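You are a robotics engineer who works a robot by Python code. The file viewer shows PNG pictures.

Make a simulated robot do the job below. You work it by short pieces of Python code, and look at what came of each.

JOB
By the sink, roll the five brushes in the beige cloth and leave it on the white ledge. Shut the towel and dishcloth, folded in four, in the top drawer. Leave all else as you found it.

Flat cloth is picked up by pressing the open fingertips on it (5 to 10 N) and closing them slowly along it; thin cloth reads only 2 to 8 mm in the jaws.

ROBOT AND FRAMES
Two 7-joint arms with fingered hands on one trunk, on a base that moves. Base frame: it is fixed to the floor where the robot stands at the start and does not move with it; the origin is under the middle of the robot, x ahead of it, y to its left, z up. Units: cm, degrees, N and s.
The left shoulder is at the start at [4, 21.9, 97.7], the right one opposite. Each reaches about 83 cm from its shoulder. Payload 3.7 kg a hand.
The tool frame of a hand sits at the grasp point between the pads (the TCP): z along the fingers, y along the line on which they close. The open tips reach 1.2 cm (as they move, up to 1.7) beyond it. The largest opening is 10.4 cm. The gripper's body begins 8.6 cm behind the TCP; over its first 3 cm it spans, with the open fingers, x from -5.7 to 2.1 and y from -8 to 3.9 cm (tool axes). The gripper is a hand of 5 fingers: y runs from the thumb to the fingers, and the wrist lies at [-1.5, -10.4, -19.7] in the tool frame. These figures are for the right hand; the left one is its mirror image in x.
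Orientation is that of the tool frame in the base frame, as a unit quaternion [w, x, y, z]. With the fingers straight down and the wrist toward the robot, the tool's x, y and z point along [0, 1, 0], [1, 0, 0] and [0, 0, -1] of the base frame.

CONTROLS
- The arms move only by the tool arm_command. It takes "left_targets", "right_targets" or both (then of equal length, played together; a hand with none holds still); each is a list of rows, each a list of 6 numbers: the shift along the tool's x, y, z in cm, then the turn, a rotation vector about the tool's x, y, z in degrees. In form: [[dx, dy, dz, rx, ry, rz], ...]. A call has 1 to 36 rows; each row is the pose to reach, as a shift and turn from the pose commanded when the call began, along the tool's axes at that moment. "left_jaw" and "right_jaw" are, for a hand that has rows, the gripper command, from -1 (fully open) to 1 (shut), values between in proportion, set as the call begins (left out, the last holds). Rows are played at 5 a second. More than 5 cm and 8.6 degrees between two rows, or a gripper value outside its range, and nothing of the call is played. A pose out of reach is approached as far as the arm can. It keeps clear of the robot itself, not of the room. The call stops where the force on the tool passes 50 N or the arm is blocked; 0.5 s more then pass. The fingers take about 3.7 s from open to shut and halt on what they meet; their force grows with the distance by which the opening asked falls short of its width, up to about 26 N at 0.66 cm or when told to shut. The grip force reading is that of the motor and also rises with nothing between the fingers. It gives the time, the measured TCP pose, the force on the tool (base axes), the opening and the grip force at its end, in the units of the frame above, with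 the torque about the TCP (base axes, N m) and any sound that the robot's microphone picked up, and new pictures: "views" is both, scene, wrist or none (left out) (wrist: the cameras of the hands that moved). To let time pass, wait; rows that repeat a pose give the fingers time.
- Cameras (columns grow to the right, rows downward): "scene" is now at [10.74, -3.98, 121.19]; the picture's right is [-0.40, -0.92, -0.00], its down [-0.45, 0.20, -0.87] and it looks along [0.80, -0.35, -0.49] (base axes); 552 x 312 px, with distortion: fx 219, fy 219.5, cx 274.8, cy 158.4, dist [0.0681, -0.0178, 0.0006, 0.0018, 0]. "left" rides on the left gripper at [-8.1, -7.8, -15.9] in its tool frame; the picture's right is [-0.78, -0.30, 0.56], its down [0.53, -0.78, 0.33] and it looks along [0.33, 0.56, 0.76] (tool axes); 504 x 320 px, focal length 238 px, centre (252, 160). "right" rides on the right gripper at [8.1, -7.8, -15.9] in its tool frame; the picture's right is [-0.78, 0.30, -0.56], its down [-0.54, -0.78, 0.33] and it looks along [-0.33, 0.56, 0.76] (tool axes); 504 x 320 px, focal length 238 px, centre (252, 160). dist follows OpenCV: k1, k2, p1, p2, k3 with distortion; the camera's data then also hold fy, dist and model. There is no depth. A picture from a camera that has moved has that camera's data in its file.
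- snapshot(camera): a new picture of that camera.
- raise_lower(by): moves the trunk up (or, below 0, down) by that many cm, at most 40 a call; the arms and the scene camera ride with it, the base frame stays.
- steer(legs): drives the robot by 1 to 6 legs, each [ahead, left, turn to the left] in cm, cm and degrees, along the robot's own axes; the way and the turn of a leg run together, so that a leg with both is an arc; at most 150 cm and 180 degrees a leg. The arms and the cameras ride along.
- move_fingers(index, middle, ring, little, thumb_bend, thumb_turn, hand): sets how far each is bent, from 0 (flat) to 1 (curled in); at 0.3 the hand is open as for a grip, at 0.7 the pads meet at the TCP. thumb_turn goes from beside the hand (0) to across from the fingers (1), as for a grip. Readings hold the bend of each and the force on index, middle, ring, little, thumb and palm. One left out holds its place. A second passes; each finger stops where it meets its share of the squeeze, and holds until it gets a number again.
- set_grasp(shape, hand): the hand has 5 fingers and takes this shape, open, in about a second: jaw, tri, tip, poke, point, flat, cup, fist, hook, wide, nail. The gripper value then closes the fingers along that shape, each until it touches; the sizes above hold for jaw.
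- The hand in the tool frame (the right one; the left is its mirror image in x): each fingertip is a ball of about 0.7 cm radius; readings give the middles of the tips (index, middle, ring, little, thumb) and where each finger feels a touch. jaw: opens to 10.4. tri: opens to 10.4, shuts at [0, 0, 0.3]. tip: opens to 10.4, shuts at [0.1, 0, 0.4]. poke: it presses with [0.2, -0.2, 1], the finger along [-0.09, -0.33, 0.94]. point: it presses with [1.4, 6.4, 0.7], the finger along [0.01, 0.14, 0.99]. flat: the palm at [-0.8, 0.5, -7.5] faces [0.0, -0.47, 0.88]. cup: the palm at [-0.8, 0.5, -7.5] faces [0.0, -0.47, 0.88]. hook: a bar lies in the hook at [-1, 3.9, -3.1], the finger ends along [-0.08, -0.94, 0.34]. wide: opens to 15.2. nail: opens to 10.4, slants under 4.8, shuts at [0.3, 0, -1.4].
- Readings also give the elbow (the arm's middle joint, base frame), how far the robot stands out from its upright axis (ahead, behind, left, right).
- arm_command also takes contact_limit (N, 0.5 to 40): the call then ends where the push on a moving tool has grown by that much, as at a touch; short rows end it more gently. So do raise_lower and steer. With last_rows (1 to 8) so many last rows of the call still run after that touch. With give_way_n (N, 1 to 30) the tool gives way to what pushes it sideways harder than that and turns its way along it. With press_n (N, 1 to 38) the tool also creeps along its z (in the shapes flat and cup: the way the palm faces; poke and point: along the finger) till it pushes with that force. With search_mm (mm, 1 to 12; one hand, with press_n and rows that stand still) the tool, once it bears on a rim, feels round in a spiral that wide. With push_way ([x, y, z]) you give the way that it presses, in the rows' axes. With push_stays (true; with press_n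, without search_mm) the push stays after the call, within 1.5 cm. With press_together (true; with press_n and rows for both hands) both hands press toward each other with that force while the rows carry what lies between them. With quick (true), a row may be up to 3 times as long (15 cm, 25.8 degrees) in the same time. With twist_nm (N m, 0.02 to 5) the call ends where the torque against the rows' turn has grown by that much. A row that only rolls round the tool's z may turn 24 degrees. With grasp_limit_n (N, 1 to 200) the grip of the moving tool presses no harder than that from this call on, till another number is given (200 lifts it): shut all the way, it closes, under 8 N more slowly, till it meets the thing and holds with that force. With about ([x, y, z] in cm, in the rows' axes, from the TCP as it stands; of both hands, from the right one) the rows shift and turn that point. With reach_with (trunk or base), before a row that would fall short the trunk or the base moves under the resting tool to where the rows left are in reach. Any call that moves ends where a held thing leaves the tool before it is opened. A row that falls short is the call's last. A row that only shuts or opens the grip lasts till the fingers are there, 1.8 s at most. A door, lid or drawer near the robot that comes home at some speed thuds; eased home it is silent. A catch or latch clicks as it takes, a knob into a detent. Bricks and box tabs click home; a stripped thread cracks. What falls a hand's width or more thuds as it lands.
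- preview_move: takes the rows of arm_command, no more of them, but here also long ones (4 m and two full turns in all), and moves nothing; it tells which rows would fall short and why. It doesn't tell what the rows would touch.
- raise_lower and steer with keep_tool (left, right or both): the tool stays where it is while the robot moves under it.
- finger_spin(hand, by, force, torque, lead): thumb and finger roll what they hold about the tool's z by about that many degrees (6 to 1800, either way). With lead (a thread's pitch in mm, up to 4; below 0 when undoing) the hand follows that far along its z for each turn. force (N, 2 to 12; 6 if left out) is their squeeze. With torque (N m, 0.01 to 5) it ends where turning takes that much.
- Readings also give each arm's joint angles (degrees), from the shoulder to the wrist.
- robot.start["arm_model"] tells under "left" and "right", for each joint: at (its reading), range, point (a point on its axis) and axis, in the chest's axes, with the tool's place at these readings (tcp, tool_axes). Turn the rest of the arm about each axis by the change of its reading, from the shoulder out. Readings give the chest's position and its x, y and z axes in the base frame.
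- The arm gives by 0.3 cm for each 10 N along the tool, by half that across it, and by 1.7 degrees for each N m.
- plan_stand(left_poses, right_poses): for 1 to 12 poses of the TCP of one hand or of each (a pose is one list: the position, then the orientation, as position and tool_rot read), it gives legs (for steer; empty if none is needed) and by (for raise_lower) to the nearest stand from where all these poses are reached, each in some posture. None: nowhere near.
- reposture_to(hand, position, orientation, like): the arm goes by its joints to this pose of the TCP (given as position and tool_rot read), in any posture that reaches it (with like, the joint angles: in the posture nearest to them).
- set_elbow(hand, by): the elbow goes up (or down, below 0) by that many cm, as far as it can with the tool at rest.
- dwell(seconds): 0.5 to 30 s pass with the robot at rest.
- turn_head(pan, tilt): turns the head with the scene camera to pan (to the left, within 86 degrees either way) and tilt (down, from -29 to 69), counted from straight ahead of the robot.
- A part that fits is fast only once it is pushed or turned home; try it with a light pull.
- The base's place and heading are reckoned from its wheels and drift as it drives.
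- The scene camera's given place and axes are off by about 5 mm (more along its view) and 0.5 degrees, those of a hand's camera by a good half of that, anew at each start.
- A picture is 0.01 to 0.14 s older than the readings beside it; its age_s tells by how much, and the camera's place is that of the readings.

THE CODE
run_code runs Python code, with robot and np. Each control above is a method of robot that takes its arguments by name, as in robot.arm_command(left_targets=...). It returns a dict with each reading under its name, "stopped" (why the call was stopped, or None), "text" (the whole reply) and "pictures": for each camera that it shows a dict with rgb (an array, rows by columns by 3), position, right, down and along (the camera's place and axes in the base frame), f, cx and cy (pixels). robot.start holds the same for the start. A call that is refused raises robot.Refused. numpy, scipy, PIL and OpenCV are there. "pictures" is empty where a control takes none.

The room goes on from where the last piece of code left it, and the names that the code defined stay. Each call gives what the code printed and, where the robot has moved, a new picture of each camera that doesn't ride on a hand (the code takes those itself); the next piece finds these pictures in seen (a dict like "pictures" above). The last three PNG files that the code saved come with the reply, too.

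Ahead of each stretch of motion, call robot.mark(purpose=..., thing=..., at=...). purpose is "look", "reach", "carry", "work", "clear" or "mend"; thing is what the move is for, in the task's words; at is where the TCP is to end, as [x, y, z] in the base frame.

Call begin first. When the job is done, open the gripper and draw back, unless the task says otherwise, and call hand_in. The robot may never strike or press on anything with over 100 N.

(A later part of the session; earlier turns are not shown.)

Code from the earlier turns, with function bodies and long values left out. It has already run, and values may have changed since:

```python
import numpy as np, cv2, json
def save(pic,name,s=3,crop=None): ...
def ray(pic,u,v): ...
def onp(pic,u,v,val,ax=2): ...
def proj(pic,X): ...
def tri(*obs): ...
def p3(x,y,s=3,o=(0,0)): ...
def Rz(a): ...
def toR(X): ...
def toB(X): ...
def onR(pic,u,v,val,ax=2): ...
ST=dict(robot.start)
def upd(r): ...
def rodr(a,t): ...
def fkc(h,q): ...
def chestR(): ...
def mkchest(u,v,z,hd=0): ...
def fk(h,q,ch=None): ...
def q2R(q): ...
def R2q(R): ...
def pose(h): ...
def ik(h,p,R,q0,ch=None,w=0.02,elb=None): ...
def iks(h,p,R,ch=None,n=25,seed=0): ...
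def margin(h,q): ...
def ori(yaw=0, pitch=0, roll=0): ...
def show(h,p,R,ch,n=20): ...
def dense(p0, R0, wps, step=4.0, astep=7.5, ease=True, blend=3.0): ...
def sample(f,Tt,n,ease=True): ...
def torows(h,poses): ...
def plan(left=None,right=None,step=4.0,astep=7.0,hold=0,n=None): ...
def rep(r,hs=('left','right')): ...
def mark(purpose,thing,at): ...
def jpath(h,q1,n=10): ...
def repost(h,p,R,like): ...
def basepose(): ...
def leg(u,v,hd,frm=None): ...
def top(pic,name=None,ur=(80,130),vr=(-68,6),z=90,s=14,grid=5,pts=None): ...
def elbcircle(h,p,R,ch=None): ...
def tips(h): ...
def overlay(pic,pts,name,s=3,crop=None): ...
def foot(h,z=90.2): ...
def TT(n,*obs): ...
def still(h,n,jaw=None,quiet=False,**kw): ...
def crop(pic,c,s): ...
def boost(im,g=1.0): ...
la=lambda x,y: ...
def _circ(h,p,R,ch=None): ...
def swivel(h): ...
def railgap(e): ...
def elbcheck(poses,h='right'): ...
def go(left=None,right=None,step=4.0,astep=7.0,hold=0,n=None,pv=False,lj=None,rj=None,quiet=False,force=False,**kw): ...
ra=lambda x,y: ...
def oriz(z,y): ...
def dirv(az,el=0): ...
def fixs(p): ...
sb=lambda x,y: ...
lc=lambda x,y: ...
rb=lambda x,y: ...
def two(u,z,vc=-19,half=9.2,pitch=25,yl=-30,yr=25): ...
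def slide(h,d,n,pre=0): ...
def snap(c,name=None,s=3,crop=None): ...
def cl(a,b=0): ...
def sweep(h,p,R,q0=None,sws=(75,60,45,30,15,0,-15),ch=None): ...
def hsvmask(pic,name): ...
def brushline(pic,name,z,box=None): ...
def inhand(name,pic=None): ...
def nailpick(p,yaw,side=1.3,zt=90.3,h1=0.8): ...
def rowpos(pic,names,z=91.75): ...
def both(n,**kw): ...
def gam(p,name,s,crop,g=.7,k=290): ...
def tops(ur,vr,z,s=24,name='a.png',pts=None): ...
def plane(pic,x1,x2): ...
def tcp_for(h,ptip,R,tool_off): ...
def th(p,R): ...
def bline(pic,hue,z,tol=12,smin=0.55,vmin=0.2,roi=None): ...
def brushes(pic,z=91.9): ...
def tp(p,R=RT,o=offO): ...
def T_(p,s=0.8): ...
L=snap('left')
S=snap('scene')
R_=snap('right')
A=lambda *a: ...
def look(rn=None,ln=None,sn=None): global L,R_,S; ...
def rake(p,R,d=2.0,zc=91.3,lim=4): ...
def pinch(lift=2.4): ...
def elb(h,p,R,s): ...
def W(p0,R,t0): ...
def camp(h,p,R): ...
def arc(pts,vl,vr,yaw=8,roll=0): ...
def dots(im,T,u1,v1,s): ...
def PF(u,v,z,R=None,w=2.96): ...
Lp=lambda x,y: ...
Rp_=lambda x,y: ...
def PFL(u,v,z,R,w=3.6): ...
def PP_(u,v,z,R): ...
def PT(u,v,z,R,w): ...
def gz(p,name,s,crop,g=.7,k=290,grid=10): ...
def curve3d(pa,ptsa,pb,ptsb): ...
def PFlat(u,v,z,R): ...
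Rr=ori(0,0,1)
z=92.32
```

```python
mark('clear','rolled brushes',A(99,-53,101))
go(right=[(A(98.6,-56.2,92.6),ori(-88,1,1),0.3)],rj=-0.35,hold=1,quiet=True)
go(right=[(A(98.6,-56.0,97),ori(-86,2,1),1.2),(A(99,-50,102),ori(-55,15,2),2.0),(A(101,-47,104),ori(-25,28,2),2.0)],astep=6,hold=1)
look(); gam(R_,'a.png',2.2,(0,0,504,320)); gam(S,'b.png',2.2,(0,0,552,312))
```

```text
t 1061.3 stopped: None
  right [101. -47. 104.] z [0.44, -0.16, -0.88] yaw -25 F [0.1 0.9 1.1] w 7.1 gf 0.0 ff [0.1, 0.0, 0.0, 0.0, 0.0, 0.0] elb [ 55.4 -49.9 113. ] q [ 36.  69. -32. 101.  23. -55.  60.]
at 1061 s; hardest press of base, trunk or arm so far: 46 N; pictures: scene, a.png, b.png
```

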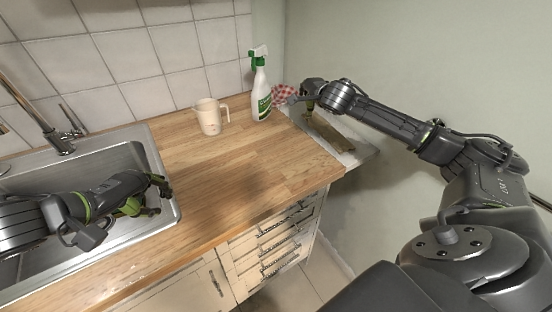

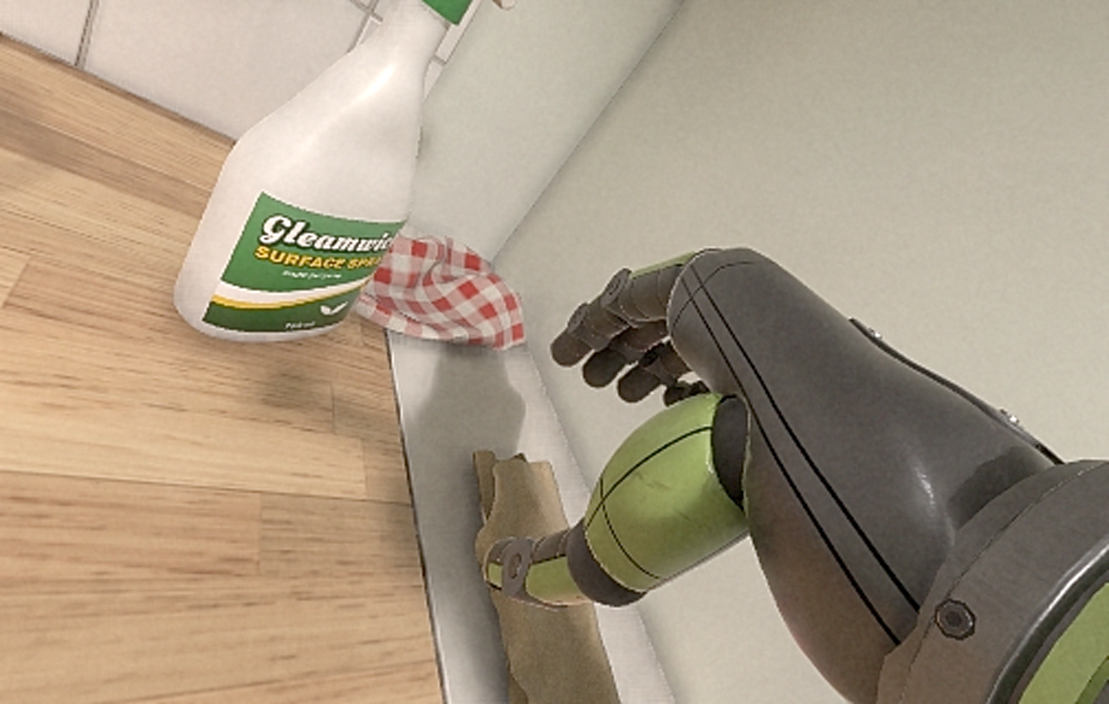

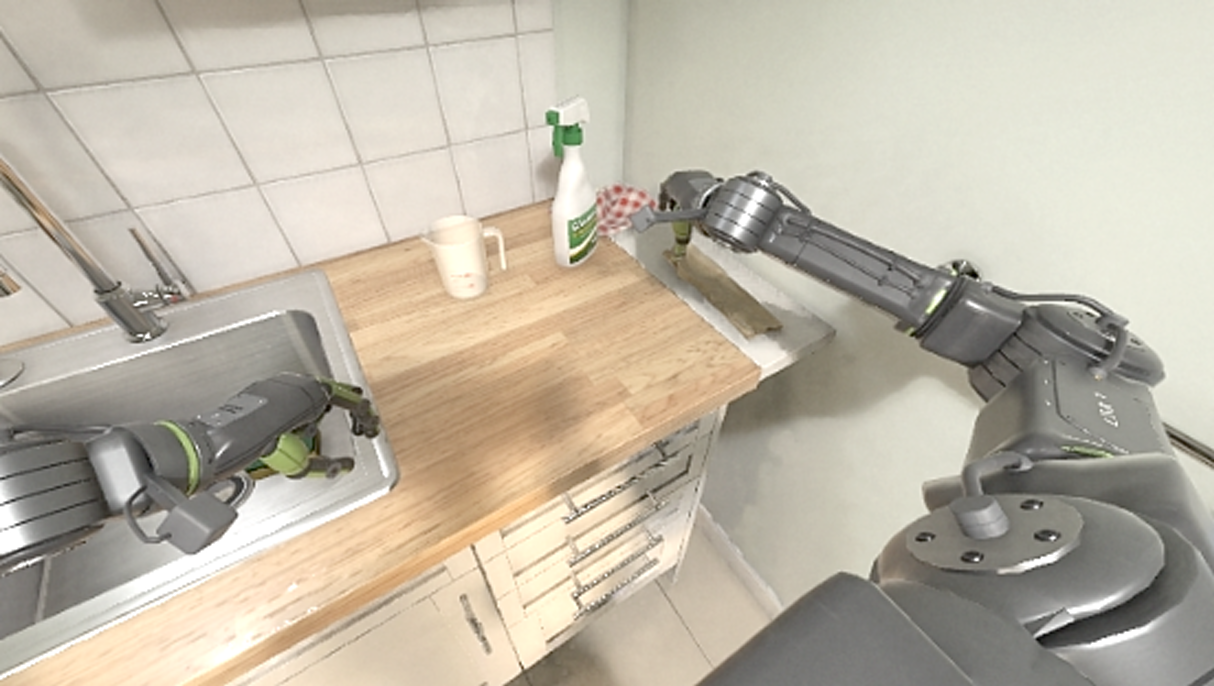

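```python
gz(R_,'a.png',9,(145,90,260,180),g=.8,k=280); gz(S,'b.png',12,(240,35,320,130),g=.9,k=260); gz(L,'c.png',9,(200,0,300,90),g=.9,k=260)
print(toR(R_['position']),toR(S['position']),toR(L['position']))
print(ST.keys() if isinstance(ST,dict) else ST)
```

```text
[ 90.9 -34.  114.5] [ 52.2  -3.9 143. ] [ 77.4   8.4 113.6]
dict_keys(['stopped', 'text', 'time_s', 'left_position', 'left_tool_rot', 'left_ft_force', 'left_wrist_torque', 'left_grip_width', 'left_gripper_force', 'left_shape', 'left_bend', 'left_finger forces', 'left_fingertips', 'left_joint angles', 'left_elbow', 'right_position', 'right_tool_rot', 'right_ft_force', 'right_wrist_torque', 'right_grip_width', 'right_gripper_force', 'right_shape', 'right_bend', 'right_finger forces', 'right_fingertips', 'right_joint angles', 'right_elbow', 'trunk travel left (down, up)', 'robot x, y, heading', 'stands out', 'chest position', 'chest axes', 'head pan, tilt', 'pictures', 'arm_model', "right joints allow a turn about the tool's z of", 'left_mean force', 'right_mean force', 'right_touch', 'stopped in row 5 (right hand)', "left joints allow a turn about the tool's z of", 'the right forearm leant on something, up to 48 N', 'hardest press of base, trunk or arm so far', 'stops so far', 'stopped in row 10 (right hand)', 'right hand out of reach, approached as far as the arm can', 'the right forearm leant on something, up to 15 N', 'stopped in row 7 (left hand)', 'stopped in row 3 (left hand)', 'stopped in row 6 (right hand)', 'stopped in row 4 (right hand)', 'stopped in row 9 (right hand)', 'stopped in row 7 (right hand)', 'stopped in row 8 (right hand)', 'left_touch', 'right_still pressing with', 'stopped in row 5 (left hand)', 'stopped in row 6 (left hand)', 'stopped in row 4 (left hand)'])
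at 1061 s; hardest press of base, trunk or arm so far: 46 N; pictures: a.png, b.png, c.png
```

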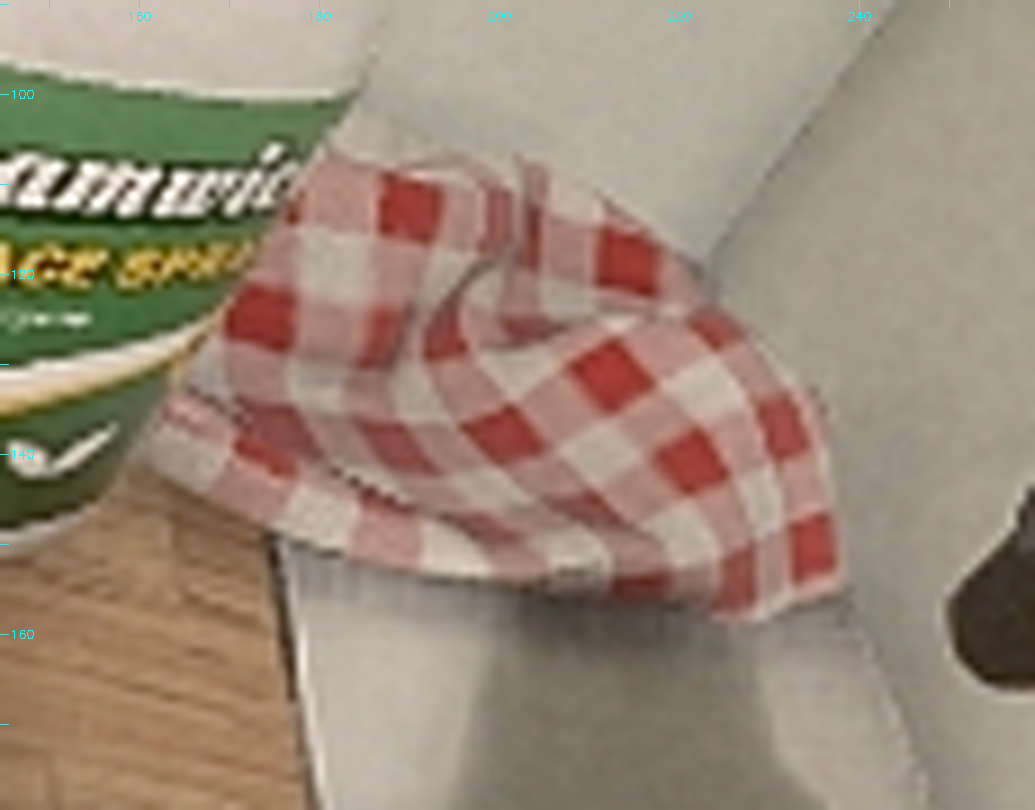

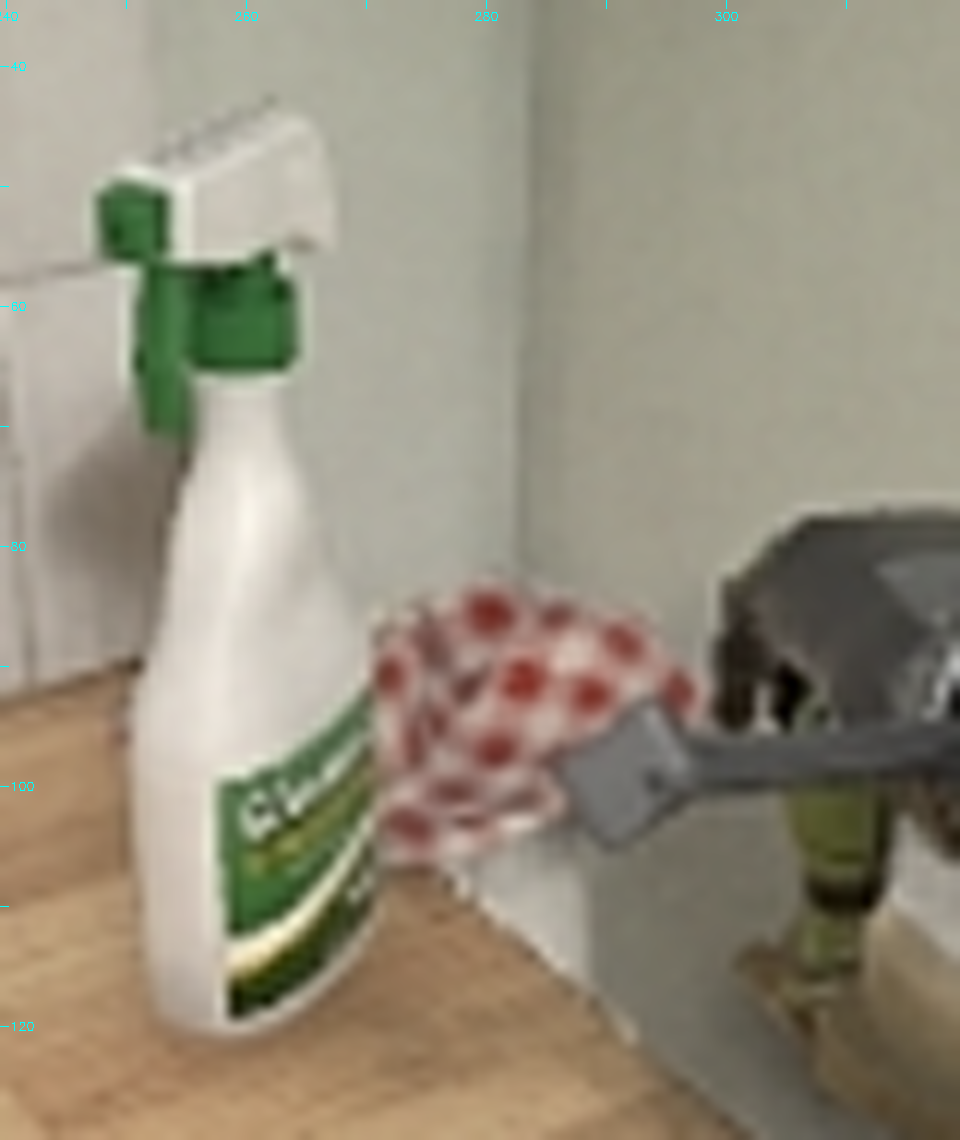

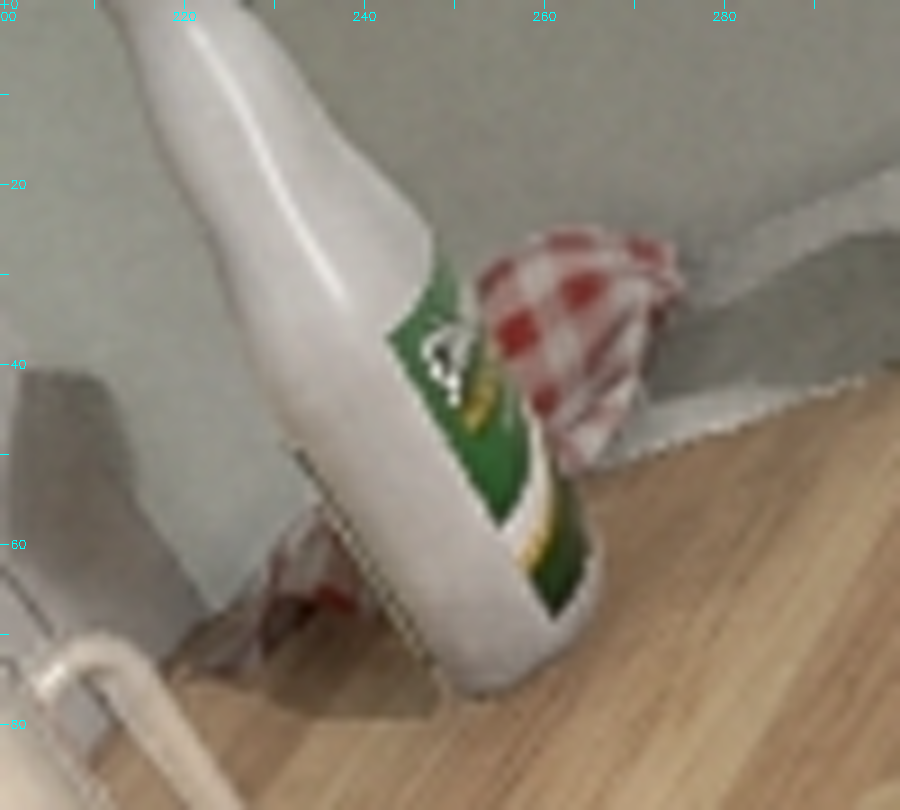

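```python
TT('A',(R_,212.5,131),(S,283,91),(L,257,36.5))
TT('B',(R_,221.5,140.5),(S,288.5,92),(L,264,31.5))
TT('C',(R_,200.5,138),(S,280.5,97),(L,259.5,44))
TT('D',(R_,214.5,118.5),(S,280,85.5))
TT('E',(R_,231.5,137),(S,291,87.5),(L,263,26))
TT('F',(R_,235,150),(S,296,92),(L,272,27))
TT('G',(R_,224,126),(S,286,86),(L,255,30))
print('front edge',[onR(R_,x,y,91.2).round(1).tolist() for x,y in [(160,142),(175,149),(190,153),(205,155),(215,156),(226,158),(238,156)]])
print('bottle base R',[onR(R_,x/2.2,y/2.2,91.0).round(1).tolist() for x,y in [(176,305),(190,328),(230,341),(290,340),(335,328),(350,310)]])
print('bottle base L',[onR(L,x,y,91.0).round(1).tolist() for x,y in [(250,76),(256,77),(262,72),(266,66),(266,60)]])
TT('neck',(S,259.5,62),(R_,203,0))
print('ledge/wall',[onR(R_,x/2.2,y/2.2,91.0).round(1).tolist() for x,y in [(492,262),(530,350),(590,500),(640,615),(390,345),(415,520),(440,690)]])
print(ST['stands out'],ST['trunk travel left (down, up)'],toR(A(*ST['chest position'])))
```

```text
A [128.1 -57.1  93.3] [0.13, 0.12, 0.2]
B [126.  -58.7  93.3] [0.09, 0.13, 0.13]
C [127.  -55.1  91.5] [0.14, 0.15, 0.12]
D [132.  -58.   94.2] [0.15, 0.15]
E [127.  -60.8  94.3] [0.1, 0.24, 0.21]
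F [125.3 -62.5  92.5] [0.2, 0.13, 0.26]
G [129.3 -59.4  94.6] [0.19, 0.06, 0.15]
front edge [[122.4, -46.9, 91.2], [121.8, -49.4, 91.2], [121.9, -52.2, 91.2], [122.6, -55.5, 91.2], [123.3, -57.9, 91.2], [123.8, -60.7, 91.2], [125.8, -64.6, 91.2]]
bottle base R [[118.5, -36.6, 91.0], [116.9, -37.4, 91.0], [116.7, -39.4, 91.0], [118.0, -42.6, 91.0], [120.4, -45.6, 91.0], [122.9, -46.9, 91.0]]
bottle base L [[120.5, -37.1, 91.0], [117.6, -35.7, 91.0], [116.6, -37.4, 91.0], [116.6, -39.9, 91.0], [118.4, -43.4, 91.0]]
neck [121.1 -42.  111.9] [0.3, 0.3]
ledge/wall [[140.3, -65.3, 91.0], [125.3, -65.4, 91.0], [108.2, -64.9, 91.0], [99.4, -65.1, 91.0], [120.2, -49.7, 91.0], [105.7, -49.3, 91.0], [97.2, -49.1, 91.0]]
[63.0, 30.0, 48.0, 59.0] [-45.6, 1.5] [ 43.5   1.3 121.8]
at 1061 s; hardest press of base, trunk or arm so far: 46 N; pictures: none, as the robot has not moved
```

```python
Rd=ori(-8,25,0)
mark('reach','dishcloth',A(125.5,-56.5,92.6))
r=upd(robot.set_grasp(shape='tri',hand='right'))
go(left=[(A(84,8,116),ori(-40,30,-8),2.5)],right=[(A(109,-46.5,110),Rd,1.5)],rj=0.0,astep=4)
e=toR(A(*ST['right_elbow'])); print('elbow',e,swivel('right'))
for s in (15,25,35): print(s,elb('right',*pose('right'),s)[0])
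```

```text
t 1064.8 stopped: None
  left [ 83.9   7.9 116.1] z [0.29, -0.42, -0.86] yaw -40 F [-1.6  0.3 -0.2] w 2.08 gf 0.0 ff [0.0, 0.1, 0.1, 0.0, 0.1, 0.1] elb [ 61.7  50.6 129.5] q [ 120.   63. -109.  138.   54.  -31.   64.]
  right [109.  -46.4 110.1] z [0.42, -0.06, -0.9] yaw -8 F [-0.2  0.8  1.2] w 5.16 gf 0.0 ff [0.0, 0.0, 0.0, 0.1, 0.1, 0.1] elb [ 63.  -47.  114.4] q [ 60.  58. -39.  77.  50. -50.  19.]
elbow [ 63.  -47.  114.4] 61.33924231250729
15 [ 68.7 -37.8 106.1]
25 [ 67.3 -40.3 107.1]
35 [ 66.  -42.5 108.6]
at 1065 s; hardest press of base, trunk or arm so far: 46 N; pictures: scene
```

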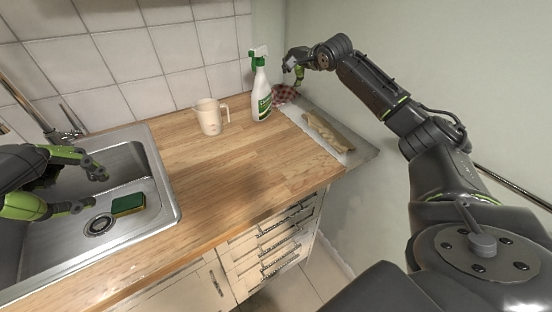

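```python
r=upd(robot.set_elbow(hand='right',by=-8.3)); e=toR(A(*ST['right_elbow'])); print(e,swivel('right'),pose('right')[0])
d=A(49.8,-8.0,0)-A(*basepose()[:2],0)
print('gap after',railgap(e+d),'tcp after',pose('right')[0]+d)
assert railgap(e+d)>2
r=upd(robot.steer(legs=[leg(49.8,-8.0,0)])); print(r['stopped'],basepose(),pose('right')[0])
look(); gam(R_,'a.png',2.2,(0,0,504,320)); gam(S,'b.png',2.2,(0,0,552,312))
```

```text
[ 67.9 -39.  106.5] 20.074476845022826 [109.  -46.4 110.1]
gap after 3.5342015380514527 tcp after [115.9 -55.7 110.1]
None (np.float64(50.42055948580692), np.float64(-7.671615288725447), np.float64(0.0)) [115.9 -55.7 110. ]
at 1068 s; hardest press of base, trunk or arm so far: 46 N; pictures: scene, a.png, b.png
```

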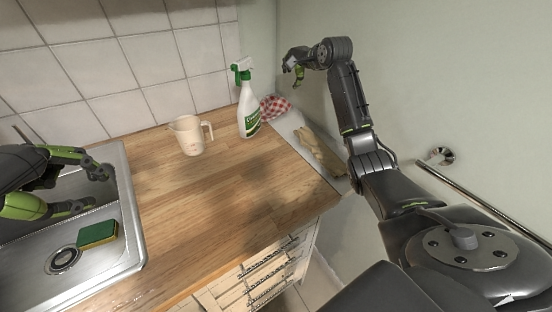

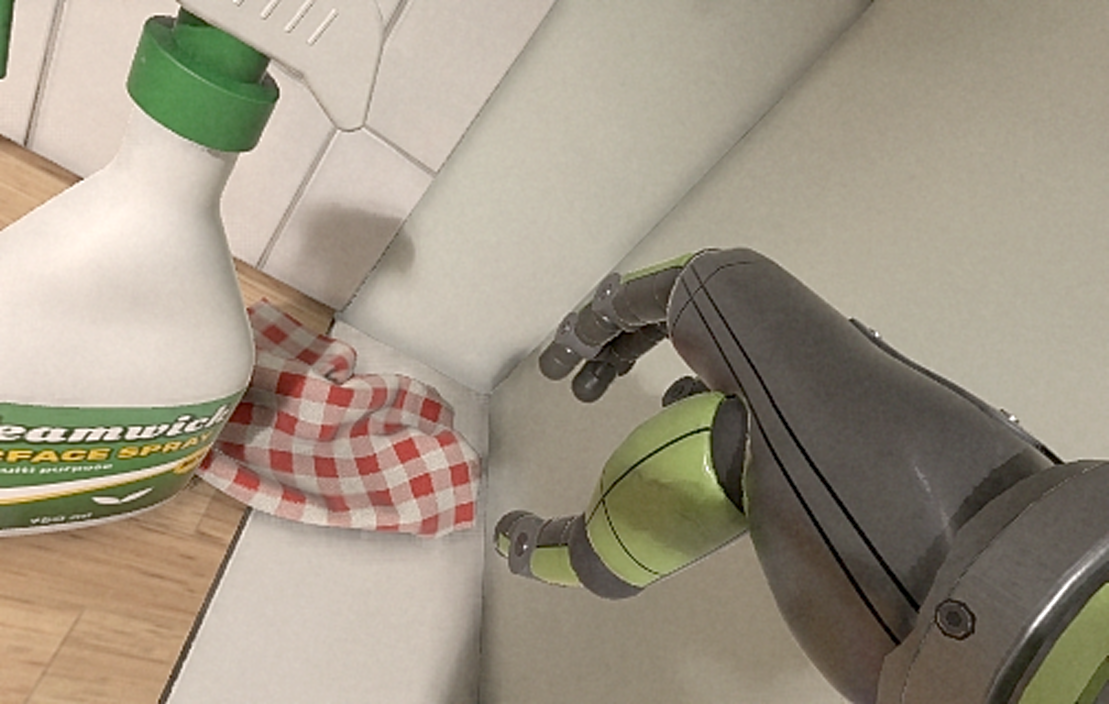

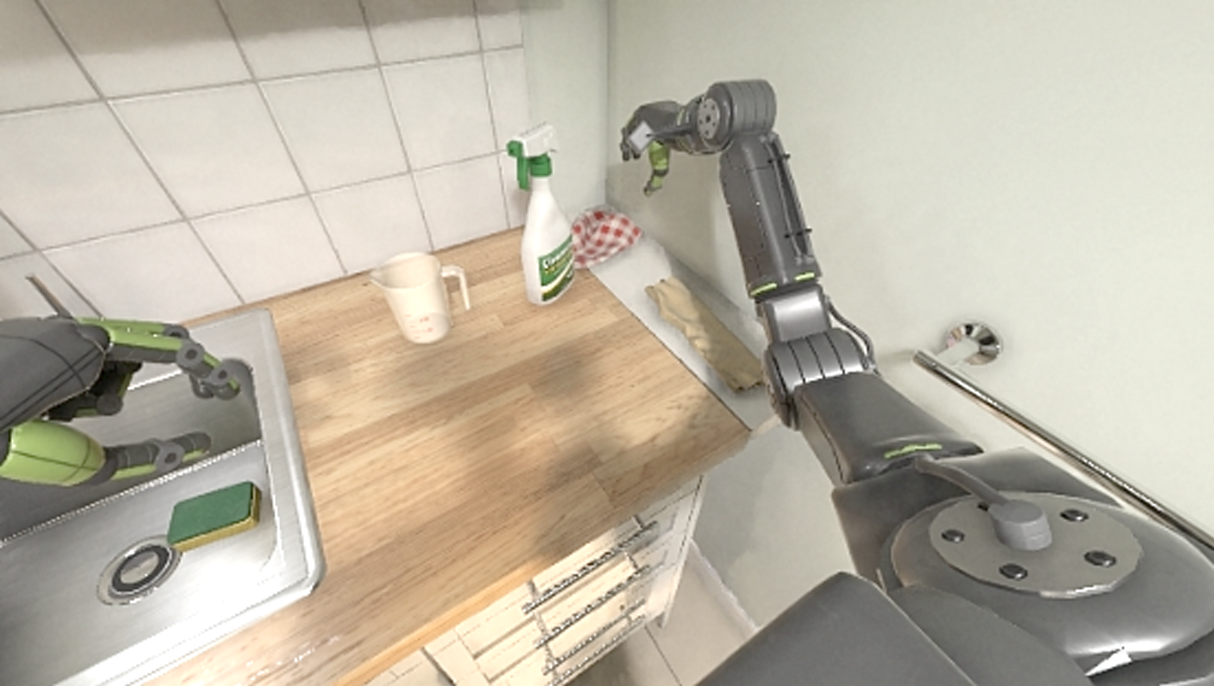

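```python
gz(R_,'a.png',8,(85,120,230,255),g=.8,k=280)
print('ledge/wall',[onR(R_,x/2.2,y/2.2,91.0).round(1).tolist() for x,y in [(490,395),(486,550),(478,690),(250,510),(165,700),(333,318)]])
print('bottle base R',[onR(R_,x/2.2,y/2.2,91.0).round(1).tolist() for x,y in [(10,537),(100,525),(160,503),(195,475)]])
print('front edge',[onR(R_,x/2.2,y/2.2,91.2).round(1).tolist() for x,y in [(200,475),(250,508),(320,526),(380,530),(440,537),(475,525)]])
TT('A',(R_,172.5,210),(S,275.5,103))
top(R_,'b.png',(114,142),(-67,-38),93,s=28)
print(toR(A(*ST['chest position'])))
for dz in (0,-8,-10):
    ch=(chestR()[0]+A(0,0,dz),chestR()[1])
    c0,rr,dn,out,w,sh=_circ('right',A(125.3,-56.3,92.6),Rd,ch); print(dz,np.linalg.norm(w-sh),w,camp('right',A(125.3,-56.3,92.6),Rd))
```

```text
ledge/wall [[140.8, -65.7, 91.0], [124.2, -65.7, 91.0], [115.0, -65.5, 91.0], [121.6, -49.7, 91.0], [112.2, -49.6, 91.0], [140.4, -49.6, 91.0]]
bottle base R [[117.2, -41.3, 91.0], [118.6, -43.9, 91.0], [120.5, -45.6, 91.0], [122.6, -46.4, 91.0]]
front edge [[122.6, -46.6, 91.2], [121.6, -49.6, 91.2], [121.9, -53.6, 91.2], [122.9, -57.4, 91.2], [123.9, -61.7, 91.2], [125.8, -64.6, 91.2]]
A [122.7 -54.2  97.4] [0.07, 0.07]
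[ 50.3  -8.1 121.8]
0 61.14475211676121 [107.5 -55.3 106.1] [112.8 -46.4 103.7]
-8 59.5898485242283 [107.5 -55.3 106.1] [112.8 -46.4 103.7]
-10 59.36343471422917 [107.5 -55.3 106.1] [112.8 -46.4 103.7]
at 1068 s; hardest press of base, trunk or arm so far: 46 N; pictures: a.png, b.png
```

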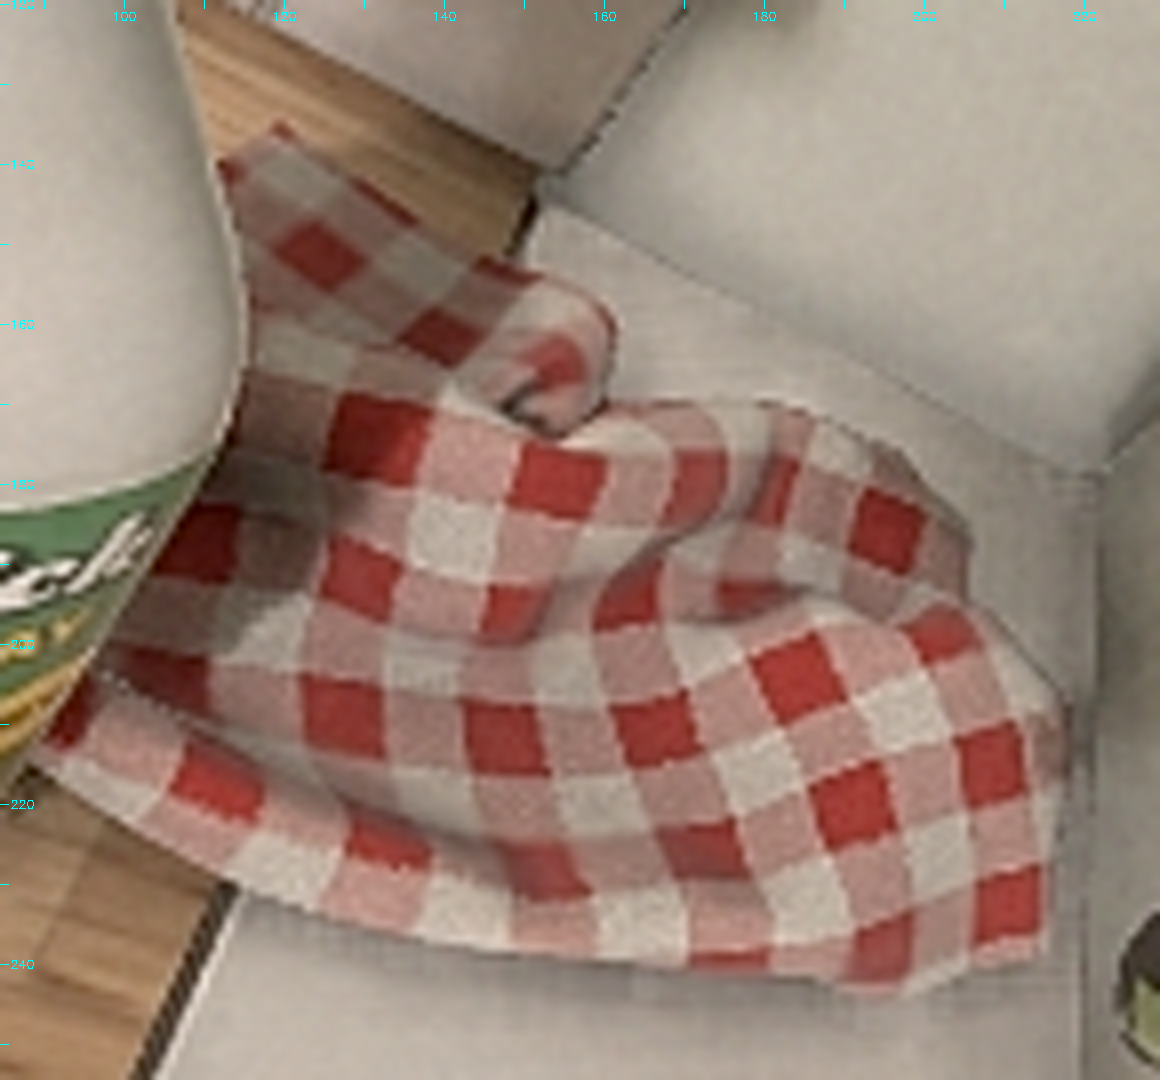

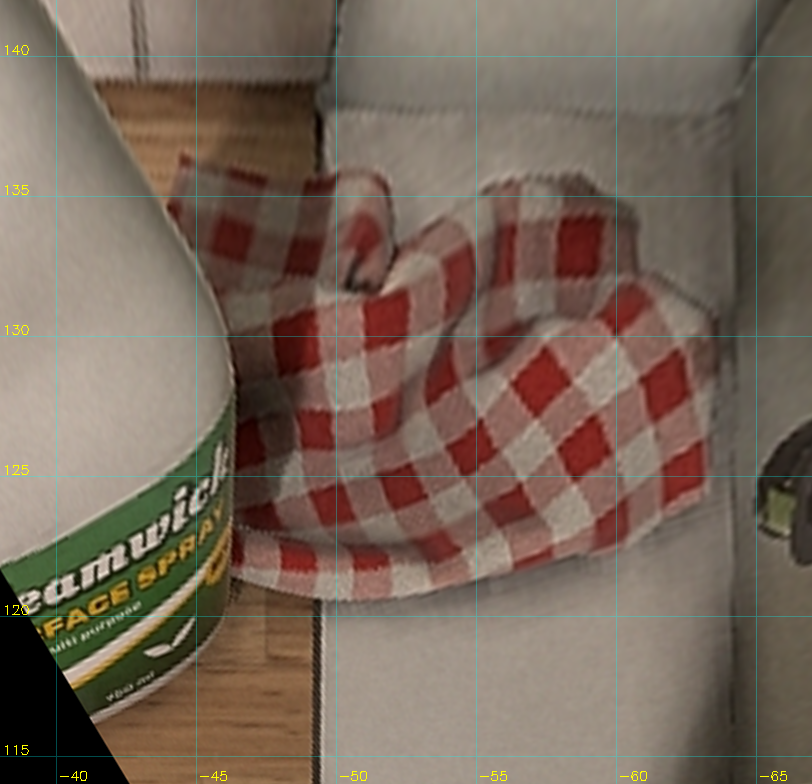

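```python
Rd=ori(-8,22,0)
go(right=[(A(123.9,-57.7,106.6),Rd,1.6)],rj=0.17,contact_limit=8)
r=upd(robot.raise_lower(by=-10,contact_limit=8)); print(r['stopped'],pose('right')[0],toR(A(*ST['right_elbow'])),tips('right'))
look(); gam(R_,'a.png',2.2,(0,0,504,320)); gz(S,'b.png',7,(200,30,360,170),g=.9,k=260)
```

```text
t 1073.0 stopped: None
  right [123.9 -57.7 106.7] z [0.37, -0.05, -0.93] yaw -8 F [-0.3  0.3  0.8] w 4.32 gf 0.1 ff [0.0, 0.0, 0.0, 0.0, 0.1, 0.1] elb [ 80.3 -45.5 113.8] q [ 69.  30.  -3.  38.  30. -51. -18.]
None [123.9 -57.7  96.6] [ 80.4 -45.5 104.1] [[126.7 -57.1  97.4]
 [126.4 -58.9  97.3]
 [120.8 -59.9 101.4]
 [120.3 -60.9 102. ]
 [121.3 -57.4  95.2]]
at 1080 s; hardest press of base, trunk or arm so far: 46 N; pictures: scene, a.png, b.png
```

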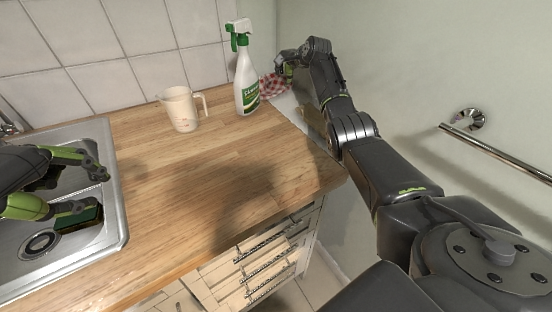

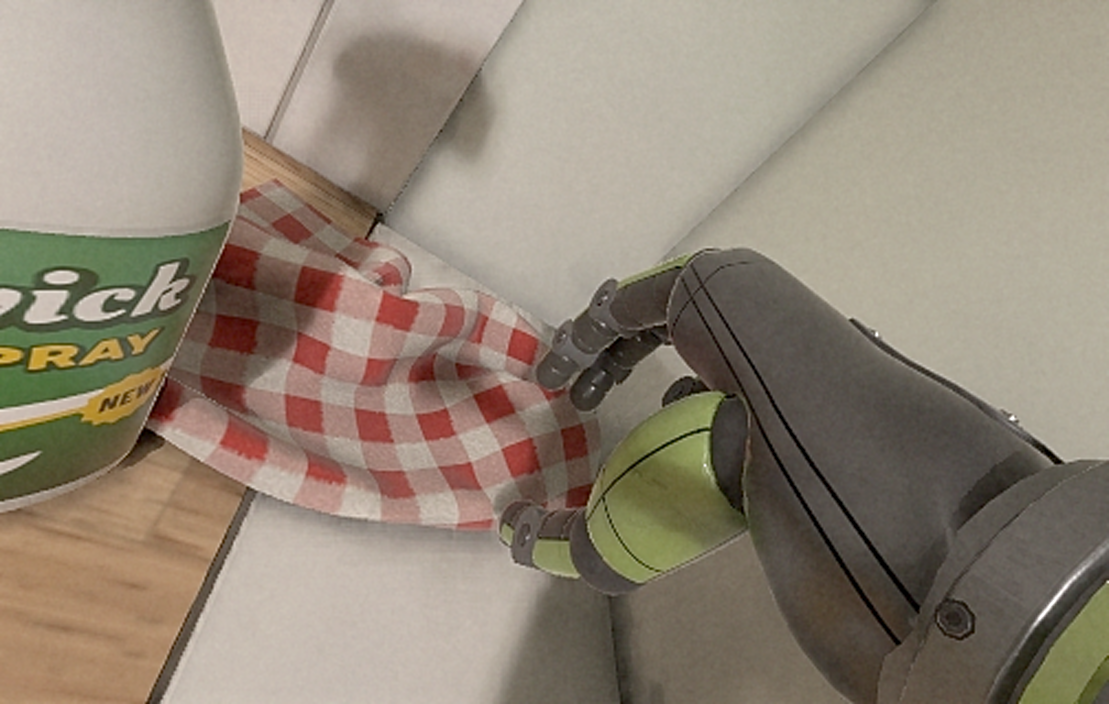

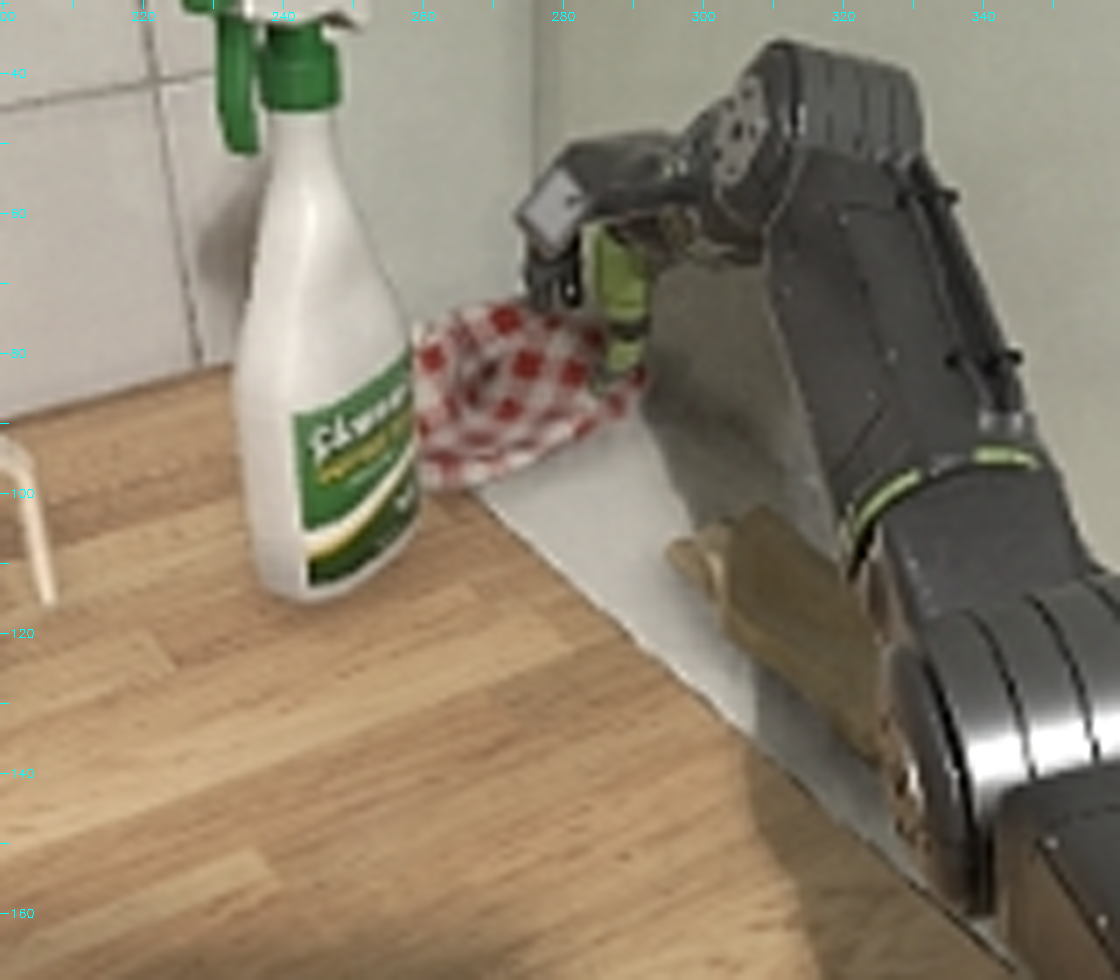

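```python
go(right=[(PT(121.7,-57.6,91.8,Rd,4.3),Rd,0.7)],contact_limit=4)
print(tips('right'))
look(); gam(R_,'a.png',2.2,(0,0,504,320))
go(right=[(PT(122.2,-57.7,91.8,Rd,2.0),Rd,0.25)],rj=0.62,quiet=True,grasp_limit_n=11)
look(); gam(R_,'b.png',2.2,(0,0,504,320))
go(right=[(PT(122.7,-57.8,91.8,Rd,0.0),Rd,0.2)],rj=1.0,hold=2)
print(tips('right'))
look(); gam(R_,'c.png',2.2,(0,0,504,320))
```

```text
t 1081.6 stopped: None
  right [124.3 -58.1  93.2] z [0.37, -0.05, -0.93] yaw -8 F [-0.5  0.5  1.8] w 4.3 gf 0.0 ff [0.0, 0.0, 0.0, 0.0, 0.8, 0.0] elb [ 80.5 -45.  103.8] q [ 69.  29.  -3.  31.  32. -45. -22.]
[[127.1 -57.5  93.9]
 [126.8 -59.4  93.9]
 [121.3 -60.3  98. ]
 [120.7 -61.3  98.6]
 [121.7 -57.8  91.8]]
t 1084.2 stopped: stopped in row 1 (right hand): the held thing left the tool; the commanded pose is now the measured one
  right [123.7 -57.9  92.6] z [0.37, -0.05, -0.93] yaw -8 F [-0.1  0.8  0.9] w 0.0 gf 10.0 ff [0.0, 0.0, 0.0, 0.0, 0.0, 0.0] elb [ 79.8 -45.3 102. ] q [ 65.  29.  -2.  37.  31. -46. -19.]
[[124.2 -57.   92.3]
 [124.2 -58.7  92.3]
 [120.4 -60.   97.5]
 [120.1 -61.1  98. ]
 [123.1 -57.8  91.9]]
at 1084 s; hardest press of base, trunk or arm so far: 46 N; pictures: scene, a.png, b.png, c.png
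```

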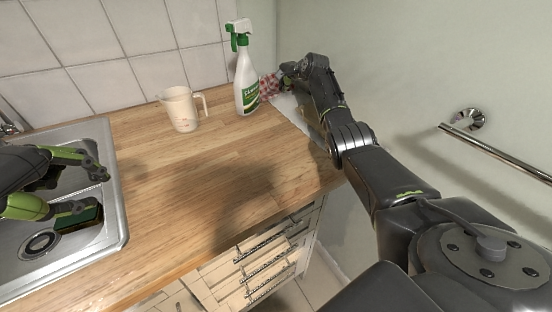

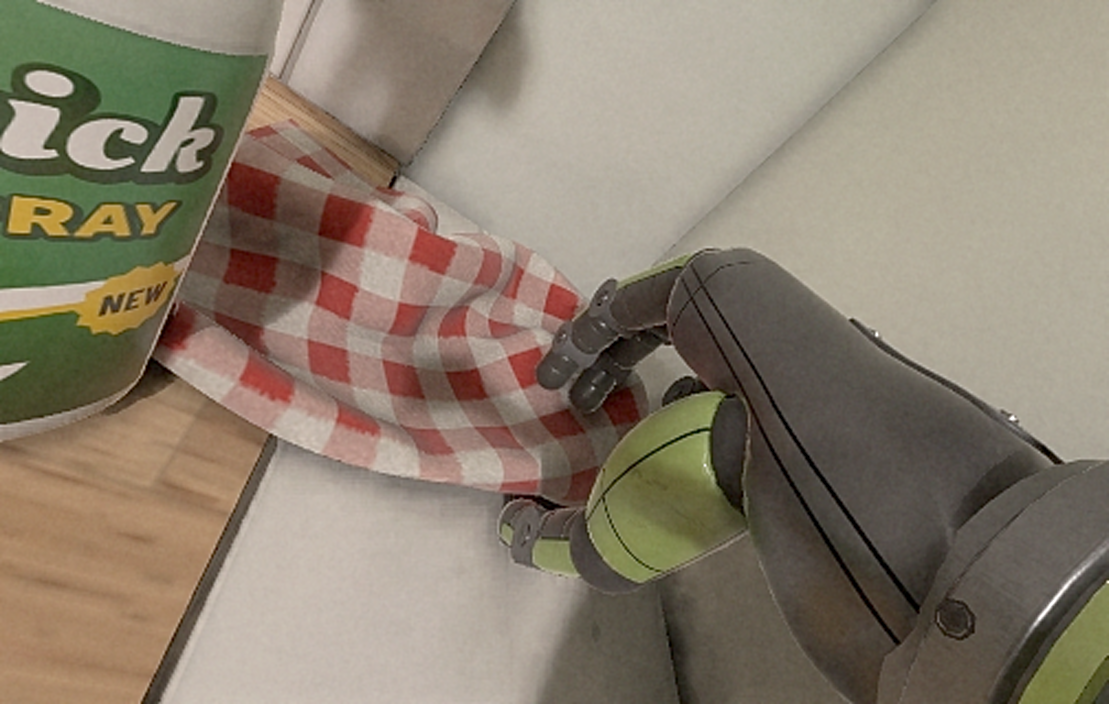

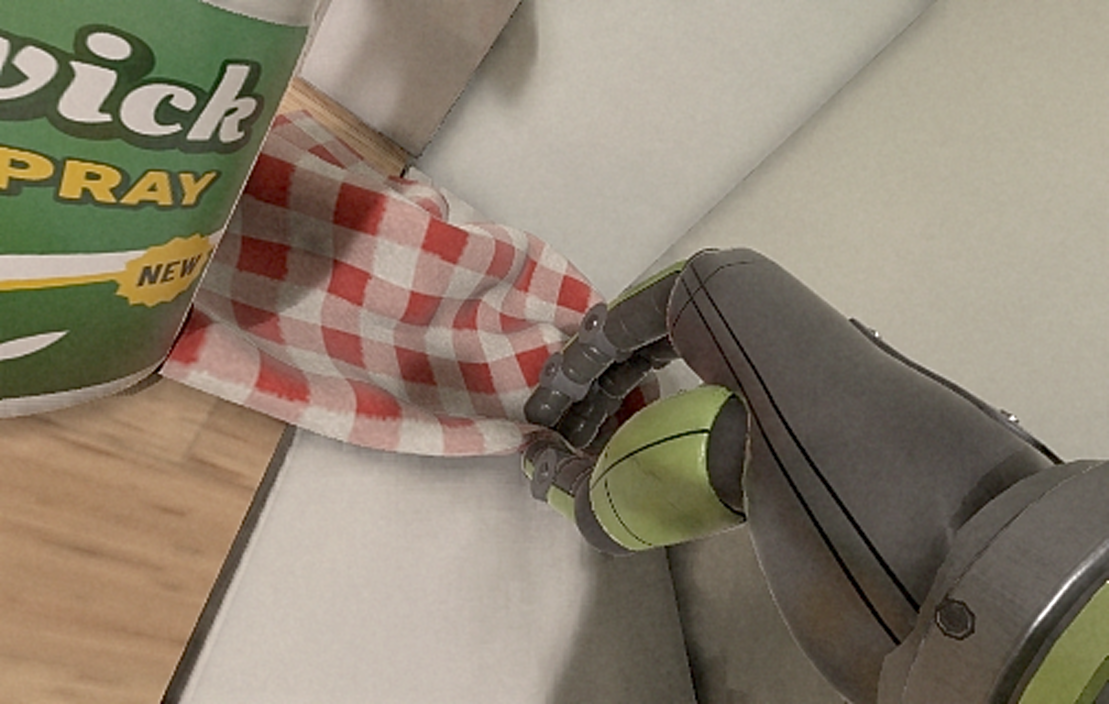

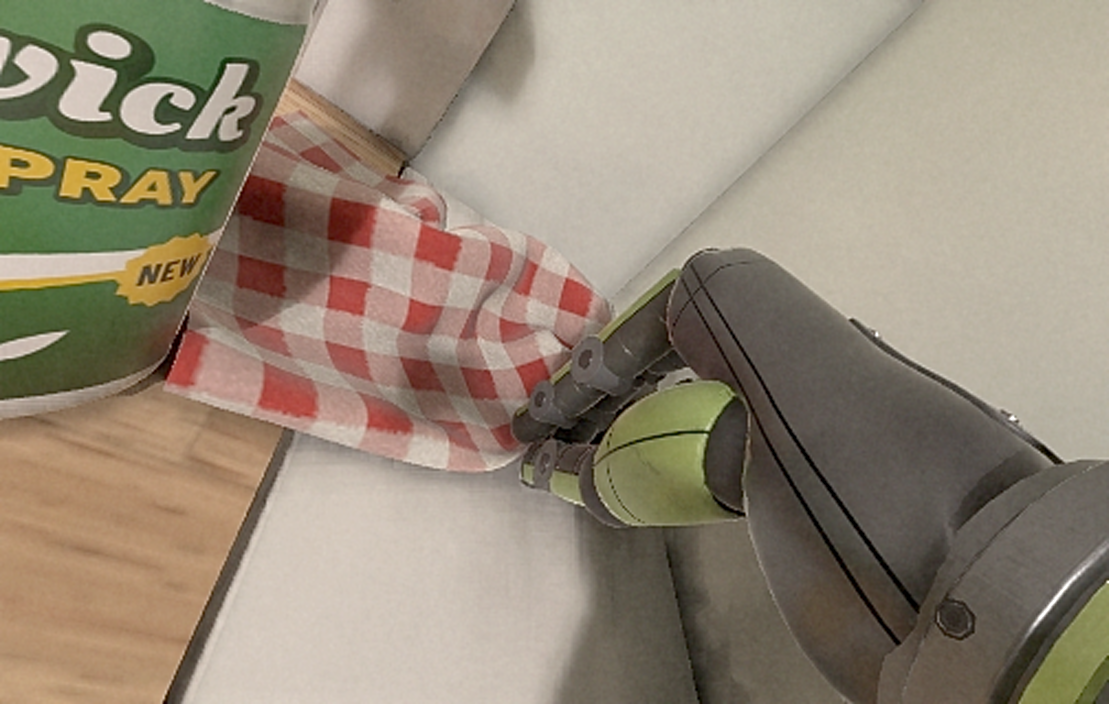

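```python
mark('carry','dishcloth',A(123.7,-57.9,104))
r=upd(robot.raise_lower(by=11.3)); print(r['stopped'],pose('right')[0],ST['right_gripper_force'])
look(); gam(R_,'a.png',2.2,(0,0,504,320)); gz(S,'b.png',7,(200,30,360,170),g=.9,k=260)
```

```text
None [123.8 -57.8 103.8] 10.8
at 1087 s; hardest press of base, trunk or arm so far: 46 N; pictures: scene, a.png, b.png
```

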